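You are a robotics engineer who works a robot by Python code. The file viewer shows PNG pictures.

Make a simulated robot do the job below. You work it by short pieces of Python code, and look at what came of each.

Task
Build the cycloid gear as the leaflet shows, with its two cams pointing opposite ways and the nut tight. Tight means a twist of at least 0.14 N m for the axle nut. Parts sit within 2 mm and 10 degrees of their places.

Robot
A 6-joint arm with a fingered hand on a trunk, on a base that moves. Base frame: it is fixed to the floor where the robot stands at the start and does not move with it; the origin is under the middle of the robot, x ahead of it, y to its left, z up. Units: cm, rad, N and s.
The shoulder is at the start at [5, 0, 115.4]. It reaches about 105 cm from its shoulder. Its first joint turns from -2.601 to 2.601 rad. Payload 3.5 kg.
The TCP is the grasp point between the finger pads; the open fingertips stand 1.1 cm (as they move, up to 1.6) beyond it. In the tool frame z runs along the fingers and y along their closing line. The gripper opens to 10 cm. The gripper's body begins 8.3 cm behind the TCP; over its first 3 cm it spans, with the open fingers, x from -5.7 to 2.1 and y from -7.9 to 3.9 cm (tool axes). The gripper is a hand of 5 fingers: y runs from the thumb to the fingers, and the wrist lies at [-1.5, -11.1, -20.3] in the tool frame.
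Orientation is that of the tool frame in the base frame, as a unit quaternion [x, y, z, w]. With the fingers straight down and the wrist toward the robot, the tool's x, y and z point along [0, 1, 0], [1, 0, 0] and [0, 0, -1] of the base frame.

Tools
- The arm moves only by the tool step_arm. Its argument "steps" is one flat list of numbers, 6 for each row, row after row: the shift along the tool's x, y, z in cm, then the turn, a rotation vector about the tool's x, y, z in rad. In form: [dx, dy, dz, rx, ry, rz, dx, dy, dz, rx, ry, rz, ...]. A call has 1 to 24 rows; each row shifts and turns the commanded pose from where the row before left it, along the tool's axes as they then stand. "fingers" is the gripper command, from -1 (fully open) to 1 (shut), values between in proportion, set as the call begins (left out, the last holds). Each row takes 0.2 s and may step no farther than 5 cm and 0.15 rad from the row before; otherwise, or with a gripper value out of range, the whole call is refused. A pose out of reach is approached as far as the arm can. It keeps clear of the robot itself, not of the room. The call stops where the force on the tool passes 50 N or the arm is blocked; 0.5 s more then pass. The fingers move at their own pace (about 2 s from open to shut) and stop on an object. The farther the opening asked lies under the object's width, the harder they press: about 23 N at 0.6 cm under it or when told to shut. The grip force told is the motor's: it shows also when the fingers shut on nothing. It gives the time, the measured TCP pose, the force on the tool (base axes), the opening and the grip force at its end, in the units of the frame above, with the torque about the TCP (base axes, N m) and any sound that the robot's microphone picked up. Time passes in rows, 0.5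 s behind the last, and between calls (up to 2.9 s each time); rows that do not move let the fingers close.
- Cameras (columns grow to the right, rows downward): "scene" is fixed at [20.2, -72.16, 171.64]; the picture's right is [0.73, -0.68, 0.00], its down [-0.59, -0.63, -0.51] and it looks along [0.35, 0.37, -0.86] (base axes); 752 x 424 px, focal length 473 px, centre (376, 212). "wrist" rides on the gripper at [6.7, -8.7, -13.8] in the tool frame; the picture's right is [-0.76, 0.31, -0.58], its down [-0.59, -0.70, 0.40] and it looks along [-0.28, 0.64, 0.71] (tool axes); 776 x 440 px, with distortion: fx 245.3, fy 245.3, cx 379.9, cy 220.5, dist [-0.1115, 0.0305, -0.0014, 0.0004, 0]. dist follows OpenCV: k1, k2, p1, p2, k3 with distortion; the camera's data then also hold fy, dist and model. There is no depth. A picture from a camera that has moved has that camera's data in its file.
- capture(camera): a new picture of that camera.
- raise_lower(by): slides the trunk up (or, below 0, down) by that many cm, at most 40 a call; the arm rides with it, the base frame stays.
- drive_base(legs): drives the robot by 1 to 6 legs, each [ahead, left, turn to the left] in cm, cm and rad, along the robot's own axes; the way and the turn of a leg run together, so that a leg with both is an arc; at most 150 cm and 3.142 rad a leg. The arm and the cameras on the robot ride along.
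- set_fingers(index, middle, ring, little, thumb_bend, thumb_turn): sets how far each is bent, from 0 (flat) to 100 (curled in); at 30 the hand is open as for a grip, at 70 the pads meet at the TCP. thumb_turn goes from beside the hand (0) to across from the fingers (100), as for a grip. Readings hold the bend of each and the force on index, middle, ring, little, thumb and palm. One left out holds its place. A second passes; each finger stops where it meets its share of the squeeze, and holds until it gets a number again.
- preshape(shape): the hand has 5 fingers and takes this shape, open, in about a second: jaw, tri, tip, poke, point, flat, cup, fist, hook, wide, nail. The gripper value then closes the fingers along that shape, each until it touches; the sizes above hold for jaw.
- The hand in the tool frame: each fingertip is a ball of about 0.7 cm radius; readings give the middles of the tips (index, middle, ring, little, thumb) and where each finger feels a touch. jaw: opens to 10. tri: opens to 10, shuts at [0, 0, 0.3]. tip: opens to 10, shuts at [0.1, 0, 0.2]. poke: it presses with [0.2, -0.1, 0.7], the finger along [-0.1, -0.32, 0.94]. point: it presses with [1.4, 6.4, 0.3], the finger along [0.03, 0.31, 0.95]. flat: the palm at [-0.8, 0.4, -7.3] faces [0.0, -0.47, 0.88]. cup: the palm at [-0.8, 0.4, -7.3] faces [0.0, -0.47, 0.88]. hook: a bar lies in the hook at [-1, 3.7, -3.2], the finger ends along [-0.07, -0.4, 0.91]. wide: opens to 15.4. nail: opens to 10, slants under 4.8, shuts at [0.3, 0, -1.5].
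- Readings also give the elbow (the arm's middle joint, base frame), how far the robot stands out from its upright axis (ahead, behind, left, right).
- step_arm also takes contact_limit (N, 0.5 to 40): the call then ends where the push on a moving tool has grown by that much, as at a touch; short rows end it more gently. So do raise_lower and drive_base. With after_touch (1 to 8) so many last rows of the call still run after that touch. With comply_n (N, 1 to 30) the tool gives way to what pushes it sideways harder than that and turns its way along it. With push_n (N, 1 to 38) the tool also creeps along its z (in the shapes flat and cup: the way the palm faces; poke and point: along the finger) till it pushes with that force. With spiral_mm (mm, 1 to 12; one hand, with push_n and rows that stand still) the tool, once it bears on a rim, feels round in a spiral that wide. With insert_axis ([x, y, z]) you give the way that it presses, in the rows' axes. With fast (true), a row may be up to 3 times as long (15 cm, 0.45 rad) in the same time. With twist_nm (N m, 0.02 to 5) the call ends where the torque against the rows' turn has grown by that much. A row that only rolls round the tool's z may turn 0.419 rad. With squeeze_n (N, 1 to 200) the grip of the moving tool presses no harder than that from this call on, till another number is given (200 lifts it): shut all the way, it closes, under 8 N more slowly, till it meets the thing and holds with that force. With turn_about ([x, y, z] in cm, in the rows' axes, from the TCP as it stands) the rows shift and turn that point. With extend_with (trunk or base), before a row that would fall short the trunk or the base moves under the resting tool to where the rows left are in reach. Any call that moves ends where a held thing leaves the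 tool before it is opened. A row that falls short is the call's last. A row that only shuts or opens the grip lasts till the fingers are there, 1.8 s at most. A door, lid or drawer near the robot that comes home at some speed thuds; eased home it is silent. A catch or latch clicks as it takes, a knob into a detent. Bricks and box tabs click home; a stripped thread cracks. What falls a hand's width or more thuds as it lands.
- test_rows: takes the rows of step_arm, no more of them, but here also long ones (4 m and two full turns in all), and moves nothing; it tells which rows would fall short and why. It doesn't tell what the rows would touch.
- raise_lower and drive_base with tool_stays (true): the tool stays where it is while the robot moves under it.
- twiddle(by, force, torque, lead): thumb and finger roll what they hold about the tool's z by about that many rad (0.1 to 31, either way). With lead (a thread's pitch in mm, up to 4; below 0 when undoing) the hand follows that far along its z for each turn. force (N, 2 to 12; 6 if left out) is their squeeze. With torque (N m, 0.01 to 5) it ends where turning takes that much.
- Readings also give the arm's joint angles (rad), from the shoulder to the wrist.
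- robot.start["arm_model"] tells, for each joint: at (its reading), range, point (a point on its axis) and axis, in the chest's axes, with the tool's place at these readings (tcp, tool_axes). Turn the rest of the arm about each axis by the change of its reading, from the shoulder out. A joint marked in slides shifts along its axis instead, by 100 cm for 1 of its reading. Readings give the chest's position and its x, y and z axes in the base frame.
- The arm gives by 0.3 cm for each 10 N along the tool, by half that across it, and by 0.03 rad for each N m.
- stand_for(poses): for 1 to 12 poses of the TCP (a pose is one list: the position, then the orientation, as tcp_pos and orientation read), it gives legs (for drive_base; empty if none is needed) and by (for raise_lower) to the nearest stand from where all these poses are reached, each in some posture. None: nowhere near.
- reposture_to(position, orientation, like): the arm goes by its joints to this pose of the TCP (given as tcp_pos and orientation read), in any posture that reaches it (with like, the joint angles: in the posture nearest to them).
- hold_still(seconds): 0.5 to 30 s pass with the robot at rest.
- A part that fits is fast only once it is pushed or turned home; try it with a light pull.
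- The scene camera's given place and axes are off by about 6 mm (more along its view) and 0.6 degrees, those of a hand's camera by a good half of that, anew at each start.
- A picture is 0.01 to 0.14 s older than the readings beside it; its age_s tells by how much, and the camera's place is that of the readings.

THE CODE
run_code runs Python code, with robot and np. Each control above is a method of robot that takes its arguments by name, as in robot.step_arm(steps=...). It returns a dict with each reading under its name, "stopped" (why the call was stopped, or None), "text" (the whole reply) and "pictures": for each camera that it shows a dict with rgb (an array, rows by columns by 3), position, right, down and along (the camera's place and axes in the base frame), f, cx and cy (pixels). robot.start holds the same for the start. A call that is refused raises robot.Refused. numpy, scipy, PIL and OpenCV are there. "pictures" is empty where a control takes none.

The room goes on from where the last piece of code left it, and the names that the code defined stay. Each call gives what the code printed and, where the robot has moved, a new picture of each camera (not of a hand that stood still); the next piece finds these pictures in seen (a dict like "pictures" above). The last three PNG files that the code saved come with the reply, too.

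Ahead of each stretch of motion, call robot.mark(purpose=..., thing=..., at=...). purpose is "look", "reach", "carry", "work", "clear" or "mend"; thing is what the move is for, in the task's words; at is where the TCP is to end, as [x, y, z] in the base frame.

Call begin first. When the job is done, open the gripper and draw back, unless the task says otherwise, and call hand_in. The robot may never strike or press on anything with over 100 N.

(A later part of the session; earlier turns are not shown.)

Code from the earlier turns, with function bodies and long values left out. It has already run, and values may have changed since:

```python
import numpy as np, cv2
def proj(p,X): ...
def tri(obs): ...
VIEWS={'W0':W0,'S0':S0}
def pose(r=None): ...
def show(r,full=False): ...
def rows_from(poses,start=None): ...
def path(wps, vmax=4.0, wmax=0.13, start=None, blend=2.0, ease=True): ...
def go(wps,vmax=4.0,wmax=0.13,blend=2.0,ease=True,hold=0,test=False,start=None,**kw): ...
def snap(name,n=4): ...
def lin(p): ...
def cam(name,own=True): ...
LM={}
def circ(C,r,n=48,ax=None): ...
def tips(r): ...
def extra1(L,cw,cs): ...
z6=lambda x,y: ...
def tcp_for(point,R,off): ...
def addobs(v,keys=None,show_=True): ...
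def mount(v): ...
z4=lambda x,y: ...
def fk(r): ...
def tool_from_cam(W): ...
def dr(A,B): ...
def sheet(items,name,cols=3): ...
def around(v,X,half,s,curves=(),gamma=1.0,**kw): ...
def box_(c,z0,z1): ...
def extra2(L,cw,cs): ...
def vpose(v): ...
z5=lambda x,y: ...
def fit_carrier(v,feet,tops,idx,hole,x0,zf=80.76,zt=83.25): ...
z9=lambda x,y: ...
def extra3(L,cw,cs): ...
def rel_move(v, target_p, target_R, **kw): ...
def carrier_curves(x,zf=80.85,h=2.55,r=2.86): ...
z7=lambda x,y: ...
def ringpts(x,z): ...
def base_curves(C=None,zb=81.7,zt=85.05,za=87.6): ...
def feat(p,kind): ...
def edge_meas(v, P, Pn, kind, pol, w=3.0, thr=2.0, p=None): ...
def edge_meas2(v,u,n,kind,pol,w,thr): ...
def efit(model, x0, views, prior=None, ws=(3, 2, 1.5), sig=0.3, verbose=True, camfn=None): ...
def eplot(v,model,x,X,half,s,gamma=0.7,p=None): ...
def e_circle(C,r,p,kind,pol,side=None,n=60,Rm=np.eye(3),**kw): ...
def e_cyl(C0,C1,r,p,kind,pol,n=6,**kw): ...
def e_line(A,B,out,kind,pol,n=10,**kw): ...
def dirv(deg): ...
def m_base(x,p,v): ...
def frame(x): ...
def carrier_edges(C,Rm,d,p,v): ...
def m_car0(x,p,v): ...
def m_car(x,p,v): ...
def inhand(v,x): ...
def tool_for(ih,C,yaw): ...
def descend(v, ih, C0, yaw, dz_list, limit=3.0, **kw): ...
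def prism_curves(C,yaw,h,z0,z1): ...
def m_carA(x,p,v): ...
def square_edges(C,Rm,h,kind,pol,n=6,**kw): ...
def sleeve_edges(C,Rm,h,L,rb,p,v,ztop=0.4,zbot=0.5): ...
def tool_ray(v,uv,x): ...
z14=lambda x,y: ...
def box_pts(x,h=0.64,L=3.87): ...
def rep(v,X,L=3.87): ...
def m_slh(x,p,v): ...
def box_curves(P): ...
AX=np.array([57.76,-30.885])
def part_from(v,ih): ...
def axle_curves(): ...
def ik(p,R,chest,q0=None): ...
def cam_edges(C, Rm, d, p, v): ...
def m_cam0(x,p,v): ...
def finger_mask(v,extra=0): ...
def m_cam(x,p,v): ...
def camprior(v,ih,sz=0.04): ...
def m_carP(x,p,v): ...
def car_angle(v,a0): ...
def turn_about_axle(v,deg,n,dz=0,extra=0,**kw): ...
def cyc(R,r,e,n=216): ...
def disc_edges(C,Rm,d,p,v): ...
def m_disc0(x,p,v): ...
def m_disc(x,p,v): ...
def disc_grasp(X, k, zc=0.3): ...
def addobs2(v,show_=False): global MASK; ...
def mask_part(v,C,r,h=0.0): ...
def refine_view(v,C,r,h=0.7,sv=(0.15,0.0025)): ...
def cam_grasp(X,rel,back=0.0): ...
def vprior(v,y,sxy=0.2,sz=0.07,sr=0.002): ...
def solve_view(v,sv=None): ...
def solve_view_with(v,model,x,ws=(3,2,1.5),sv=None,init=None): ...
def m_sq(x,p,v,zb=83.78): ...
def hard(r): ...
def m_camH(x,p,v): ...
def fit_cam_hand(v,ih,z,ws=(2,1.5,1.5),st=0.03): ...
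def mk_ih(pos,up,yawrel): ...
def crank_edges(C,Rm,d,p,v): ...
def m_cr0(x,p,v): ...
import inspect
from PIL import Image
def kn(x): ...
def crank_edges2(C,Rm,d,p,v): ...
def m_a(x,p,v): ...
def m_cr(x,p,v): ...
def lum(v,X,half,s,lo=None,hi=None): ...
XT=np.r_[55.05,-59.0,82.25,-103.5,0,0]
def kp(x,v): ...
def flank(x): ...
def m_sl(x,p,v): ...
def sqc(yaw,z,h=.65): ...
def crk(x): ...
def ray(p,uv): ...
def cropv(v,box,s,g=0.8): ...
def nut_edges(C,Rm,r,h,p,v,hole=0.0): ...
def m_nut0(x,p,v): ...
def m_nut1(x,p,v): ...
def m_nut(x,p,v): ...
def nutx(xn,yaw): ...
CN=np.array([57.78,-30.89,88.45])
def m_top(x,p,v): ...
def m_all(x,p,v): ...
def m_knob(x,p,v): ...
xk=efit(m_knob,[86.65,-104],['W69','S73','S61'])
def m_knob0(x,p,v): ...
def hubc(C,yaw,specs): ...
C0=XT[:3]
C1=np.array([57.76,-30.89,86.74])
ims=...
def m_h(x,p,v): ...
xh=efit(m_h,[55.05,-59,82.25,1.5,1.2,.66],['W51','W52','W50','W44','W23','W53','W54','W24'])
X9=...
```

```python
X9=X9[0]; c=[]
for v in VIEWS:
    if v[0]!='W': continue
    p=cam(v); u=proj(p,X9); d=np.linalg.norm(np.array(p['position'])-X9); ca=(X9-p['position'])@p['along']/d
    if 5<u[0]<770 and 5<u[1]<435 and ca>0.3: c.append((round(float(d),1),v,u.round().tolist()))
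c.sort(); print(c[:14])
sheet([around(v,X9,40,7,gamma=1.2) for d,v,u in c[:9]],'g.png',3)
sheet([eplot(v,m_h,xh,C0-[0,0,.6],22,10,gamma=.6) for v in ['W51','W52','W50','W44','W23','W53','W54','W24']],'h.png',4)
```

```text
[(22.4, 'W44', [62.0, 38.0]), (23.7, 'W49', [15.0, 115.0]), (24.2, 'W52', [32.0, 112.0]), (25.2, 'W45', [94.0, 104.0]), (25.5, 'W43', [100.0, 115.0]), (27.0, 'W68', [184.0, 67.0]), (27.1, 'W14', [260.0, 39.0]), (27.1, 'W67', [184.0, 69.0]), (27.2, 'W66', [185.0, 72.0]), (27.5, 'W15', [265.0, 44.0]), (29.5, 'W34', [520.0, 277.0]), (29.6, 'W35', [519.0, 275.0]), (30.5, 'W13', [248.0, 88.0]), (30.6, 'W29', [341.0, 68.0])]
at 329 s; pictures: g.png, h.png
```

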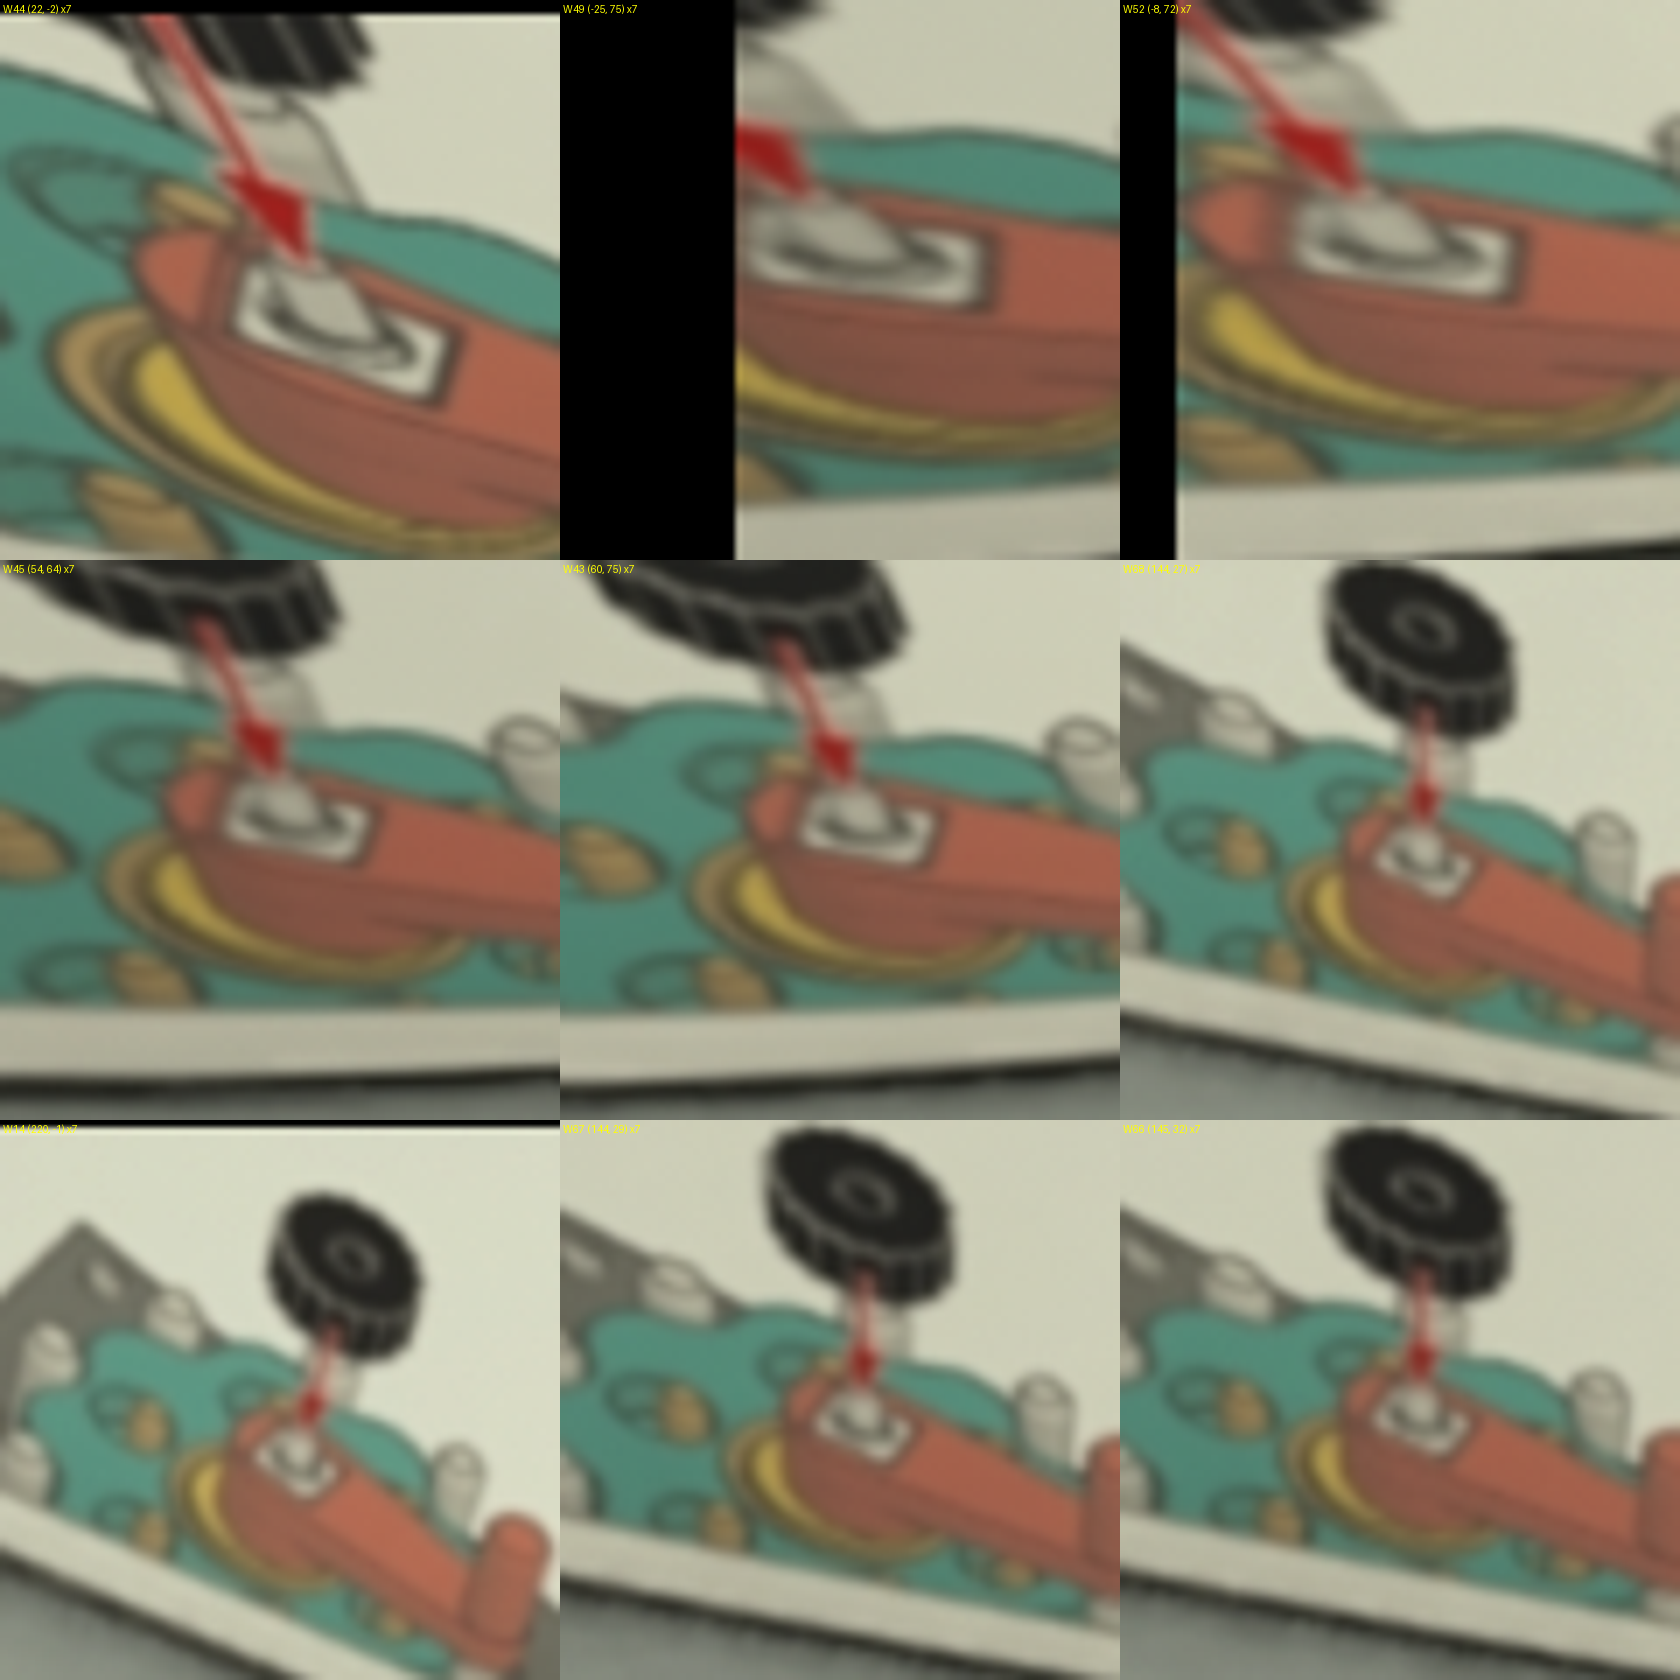

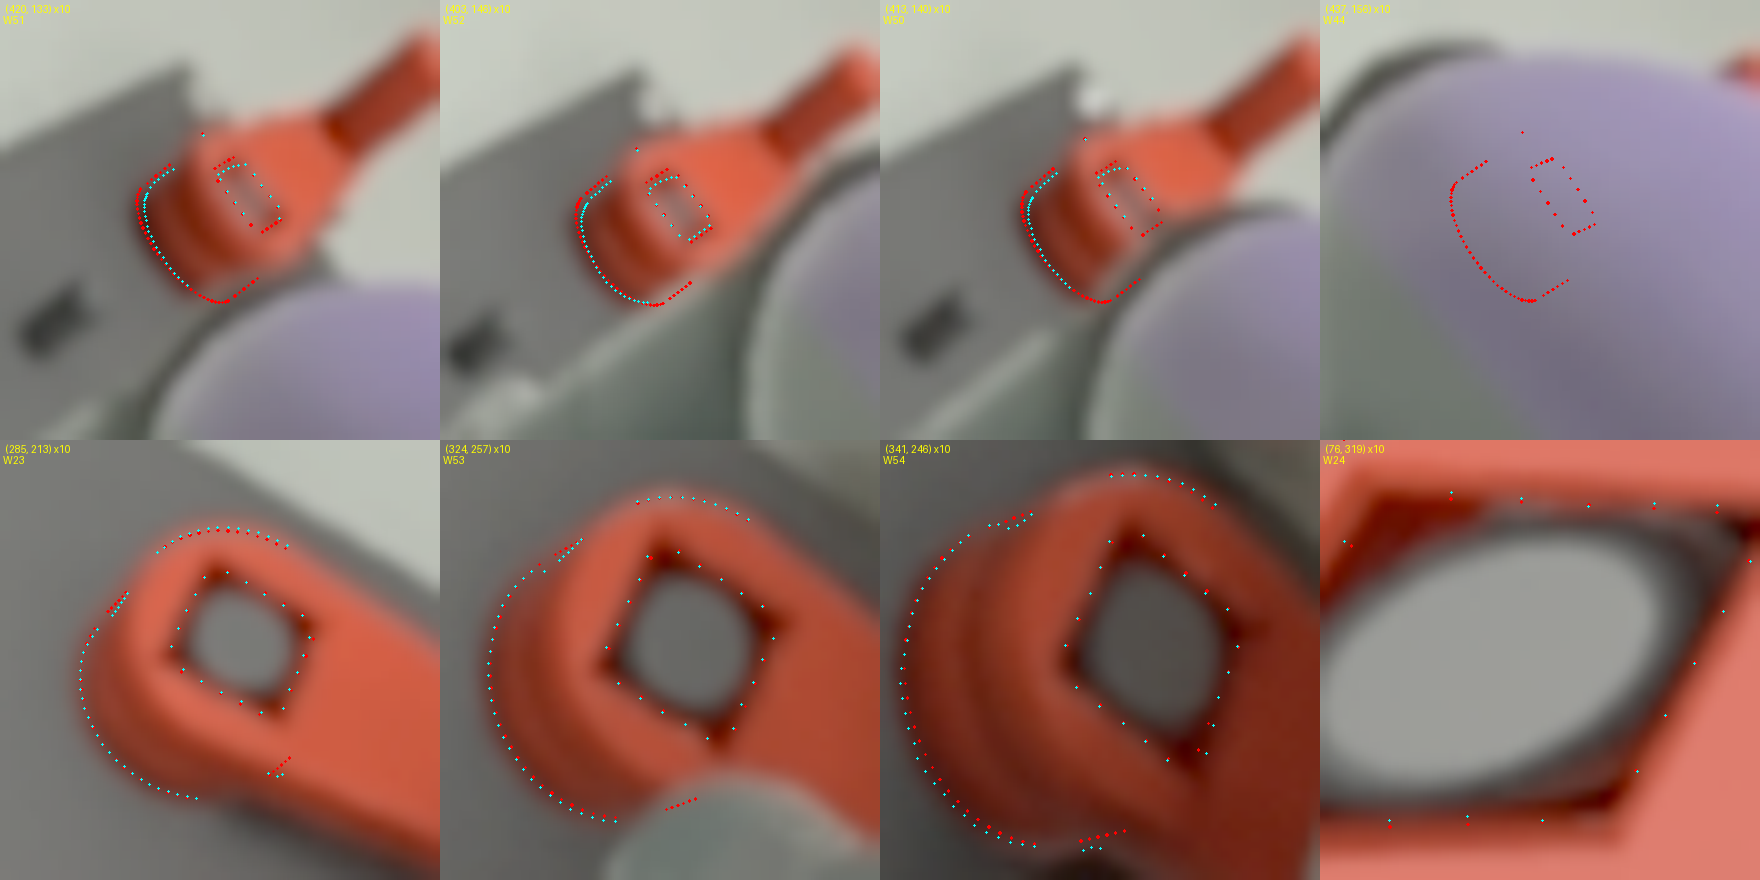

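```python
p,R=pose(); T=np.array([46.,-29.,105.])
robot.mark(purpose='clear',thing='cycloid gear',at=T.tolist())
wps=[(p+[-1,0,3.5],R),(T,R)]
r=go(wps,vmax=3.5,fingers=-1)
snap('74',6); v='W74'; finger_mask(v); addobs2(v); solve_view(v)
d=np.abs(VIEWS['S74']['rgb'].astype(float)-VIEWS['S0']['rgb'].astype(float)).max(2)
sheet([around('S74',CN-[0,0,4],42,10,gamma=.7),around(v,CN-[0,0,4],52,8,gamma=.7)],'g.png',2)
a=Image.new('RGB',(1504,424)); a.paste(Image.fromarray(VIEWS['S0']['rgb'].astype(np.uint8)),(0,0)); a.paste(Image.fromarray(VIEWS['S74']['rgb'].astype(np.uint8)),(752,0)); a.save('h.png')
```

```text
t 330.1 tcp [ 55.91 -30.7   98.38] yaw -26.15 z-axis [ 0.0049 -0.004  -1.    ] F [-0.1, -0.3, 0.5] M [0.04, 0.02, 0.04] open 9.95 grip 0.0 ff [0.0, 0.0, 0.0, 0.0, 0.0, 0.0] STOP: None
    out of reach, approached as far as the arm can row 3 (row 3: joint 3 at its end (1 is at the shoulder); short by 3.0 cm and 0.0 rad)
    joints allow a turn about the tool's z of [1.571, 0.0]
W74 ['bFL', 'bBR', 'bBL', 'dFR', 'dBR'] world shift [-0.04  0.02  0.03] max res 0.21
at 330 s; pictures: scene, wrist, g.png, h.png
```

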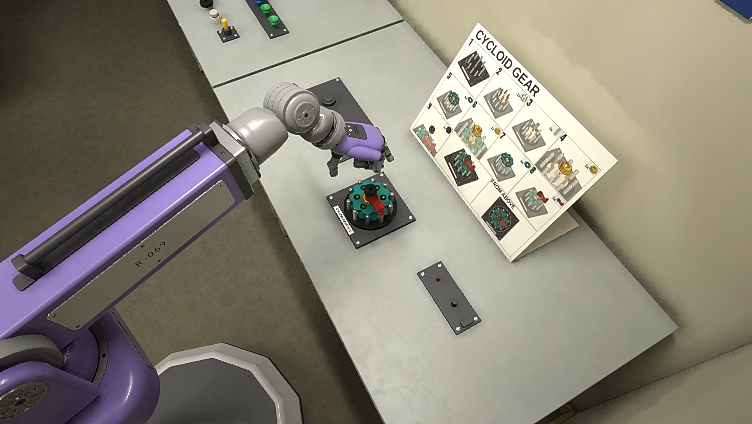

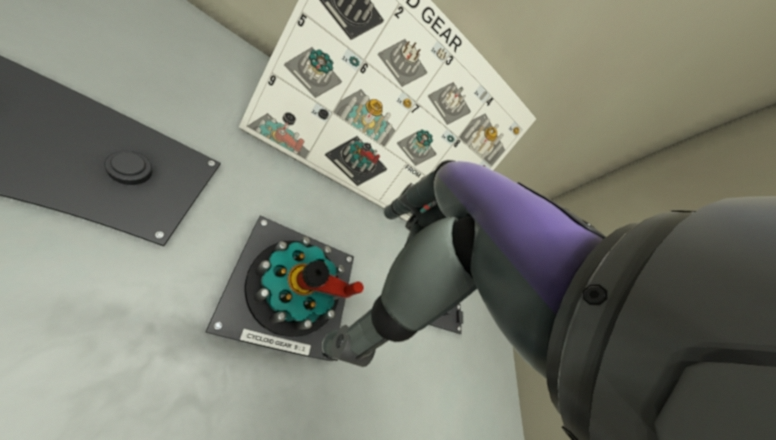

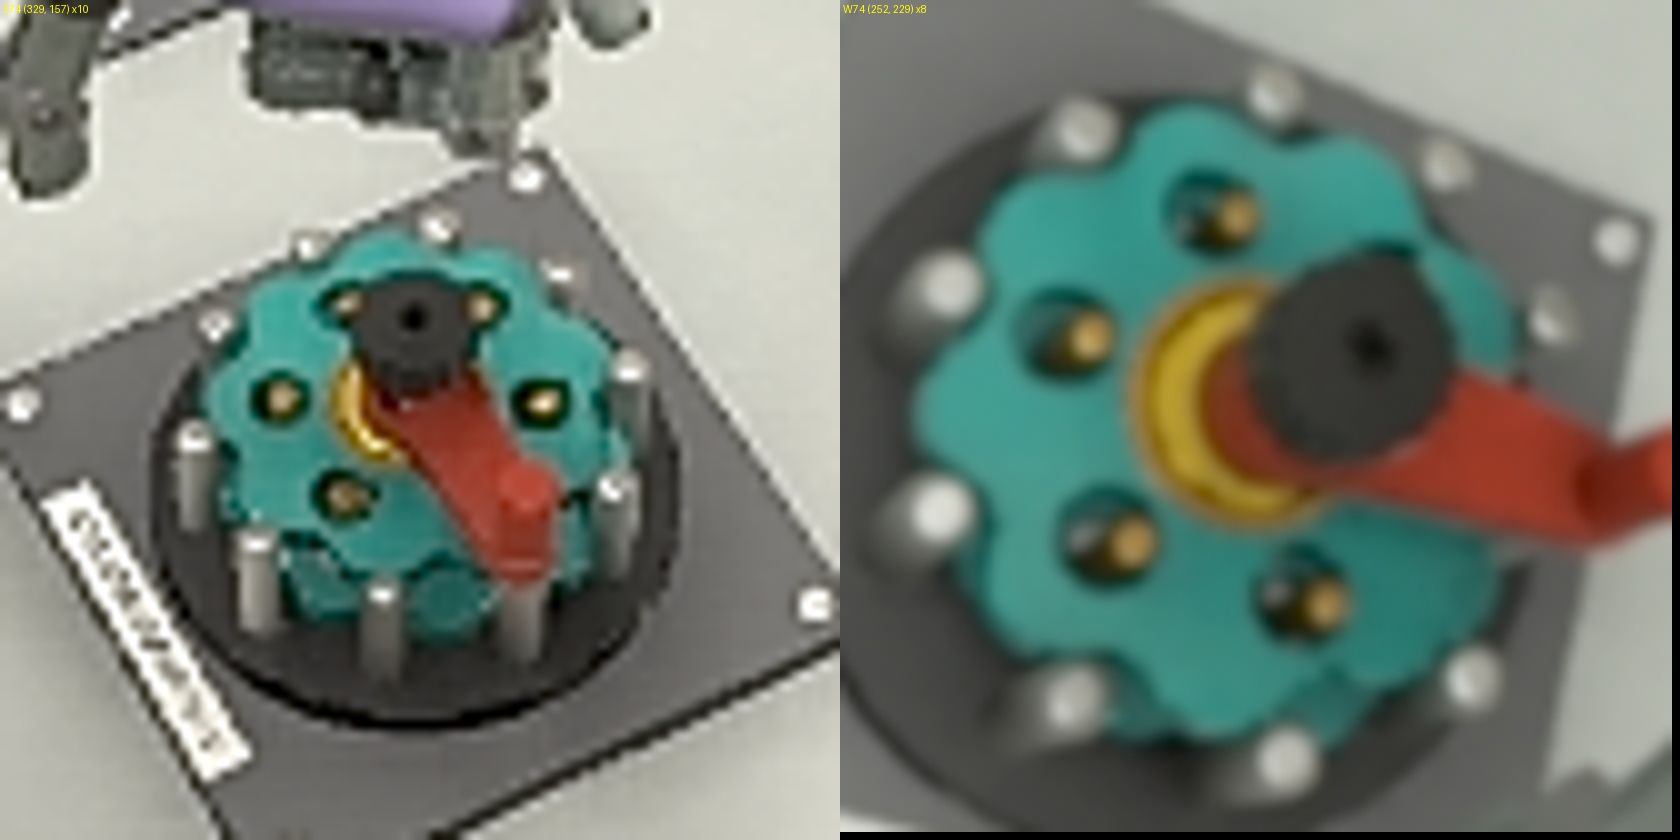

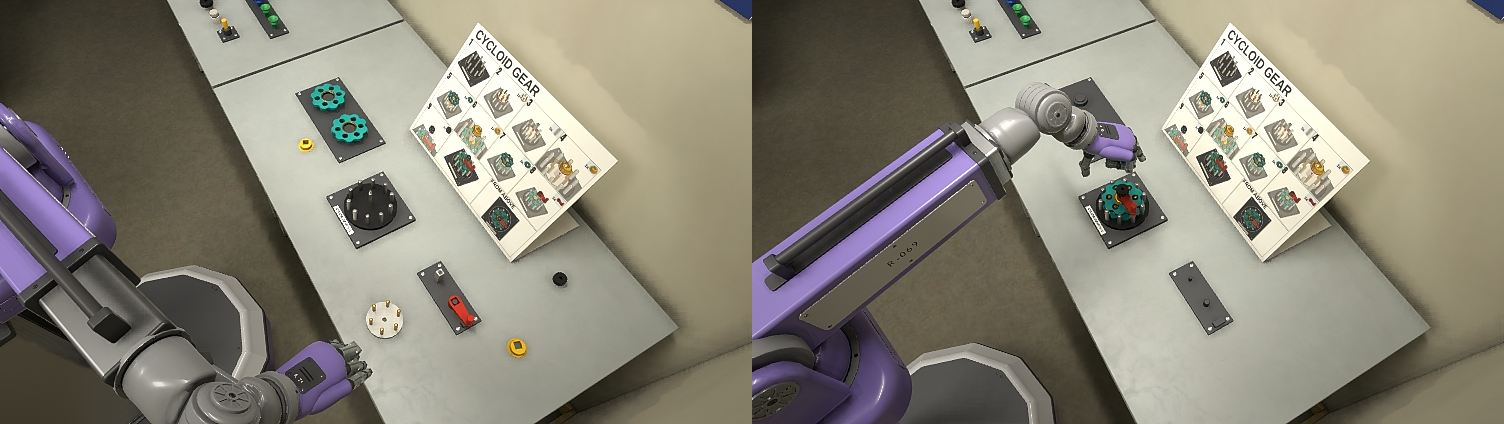

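```python
p,R=pose(); T=p+[1.5,0,9]
rows=rows_from(path([(T,R)],3.0,0.13,(p,R),1.0),(p,R)); t=robot.test_rows(steps=rows)['text']; print(t)
if 'every row is in reach' in t:
    robot.mark(purpose='clear',thing='cycloid gear',at=T.tolist())
    r=show(robot.step_arm(steps=rows))
```

```text
every row is in reach
fingertips at the last pose, as now bent (base frame): [[62.5, -33.1, 107.5], [56.1, -30.9, 110.7], [55.1, -32.0, 111.5], [54.7, -32.9, 112.3], [52.5, -28.1, 107.1]]
t 331.8 tcp [ 57.64 -30.77 107.34] yaw -26.15 z-axis [ 0.0021 -0.0034 -1.    ] F [-0.2, 0.1, 0.6] M [-0.01, 0.01, 0.01] open 9.99 grip 0.1 ff [0.0, 0.0, 0.0, 0.0, 0.0, 0.1] STOP: None
    joints allow a turn about the tool's z of [1.396, -1.571]
at 332 s; pictures: scene, wrist
```

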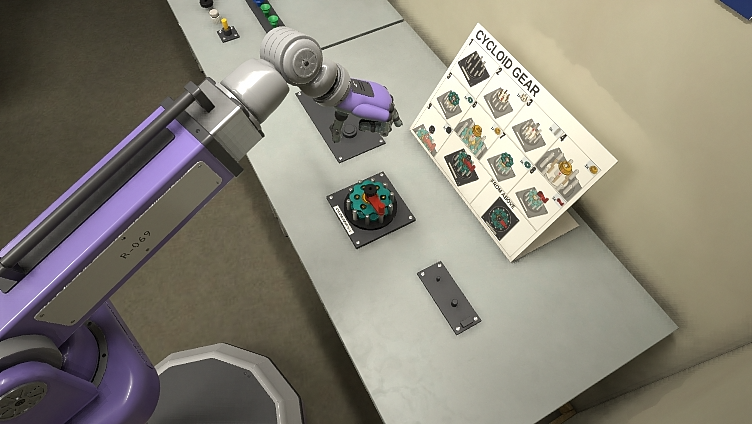

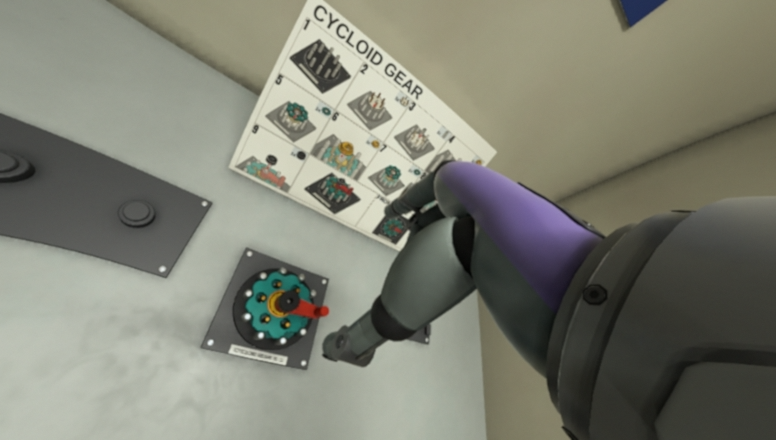

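Request:
hand_in()

```text
Handed in.
```

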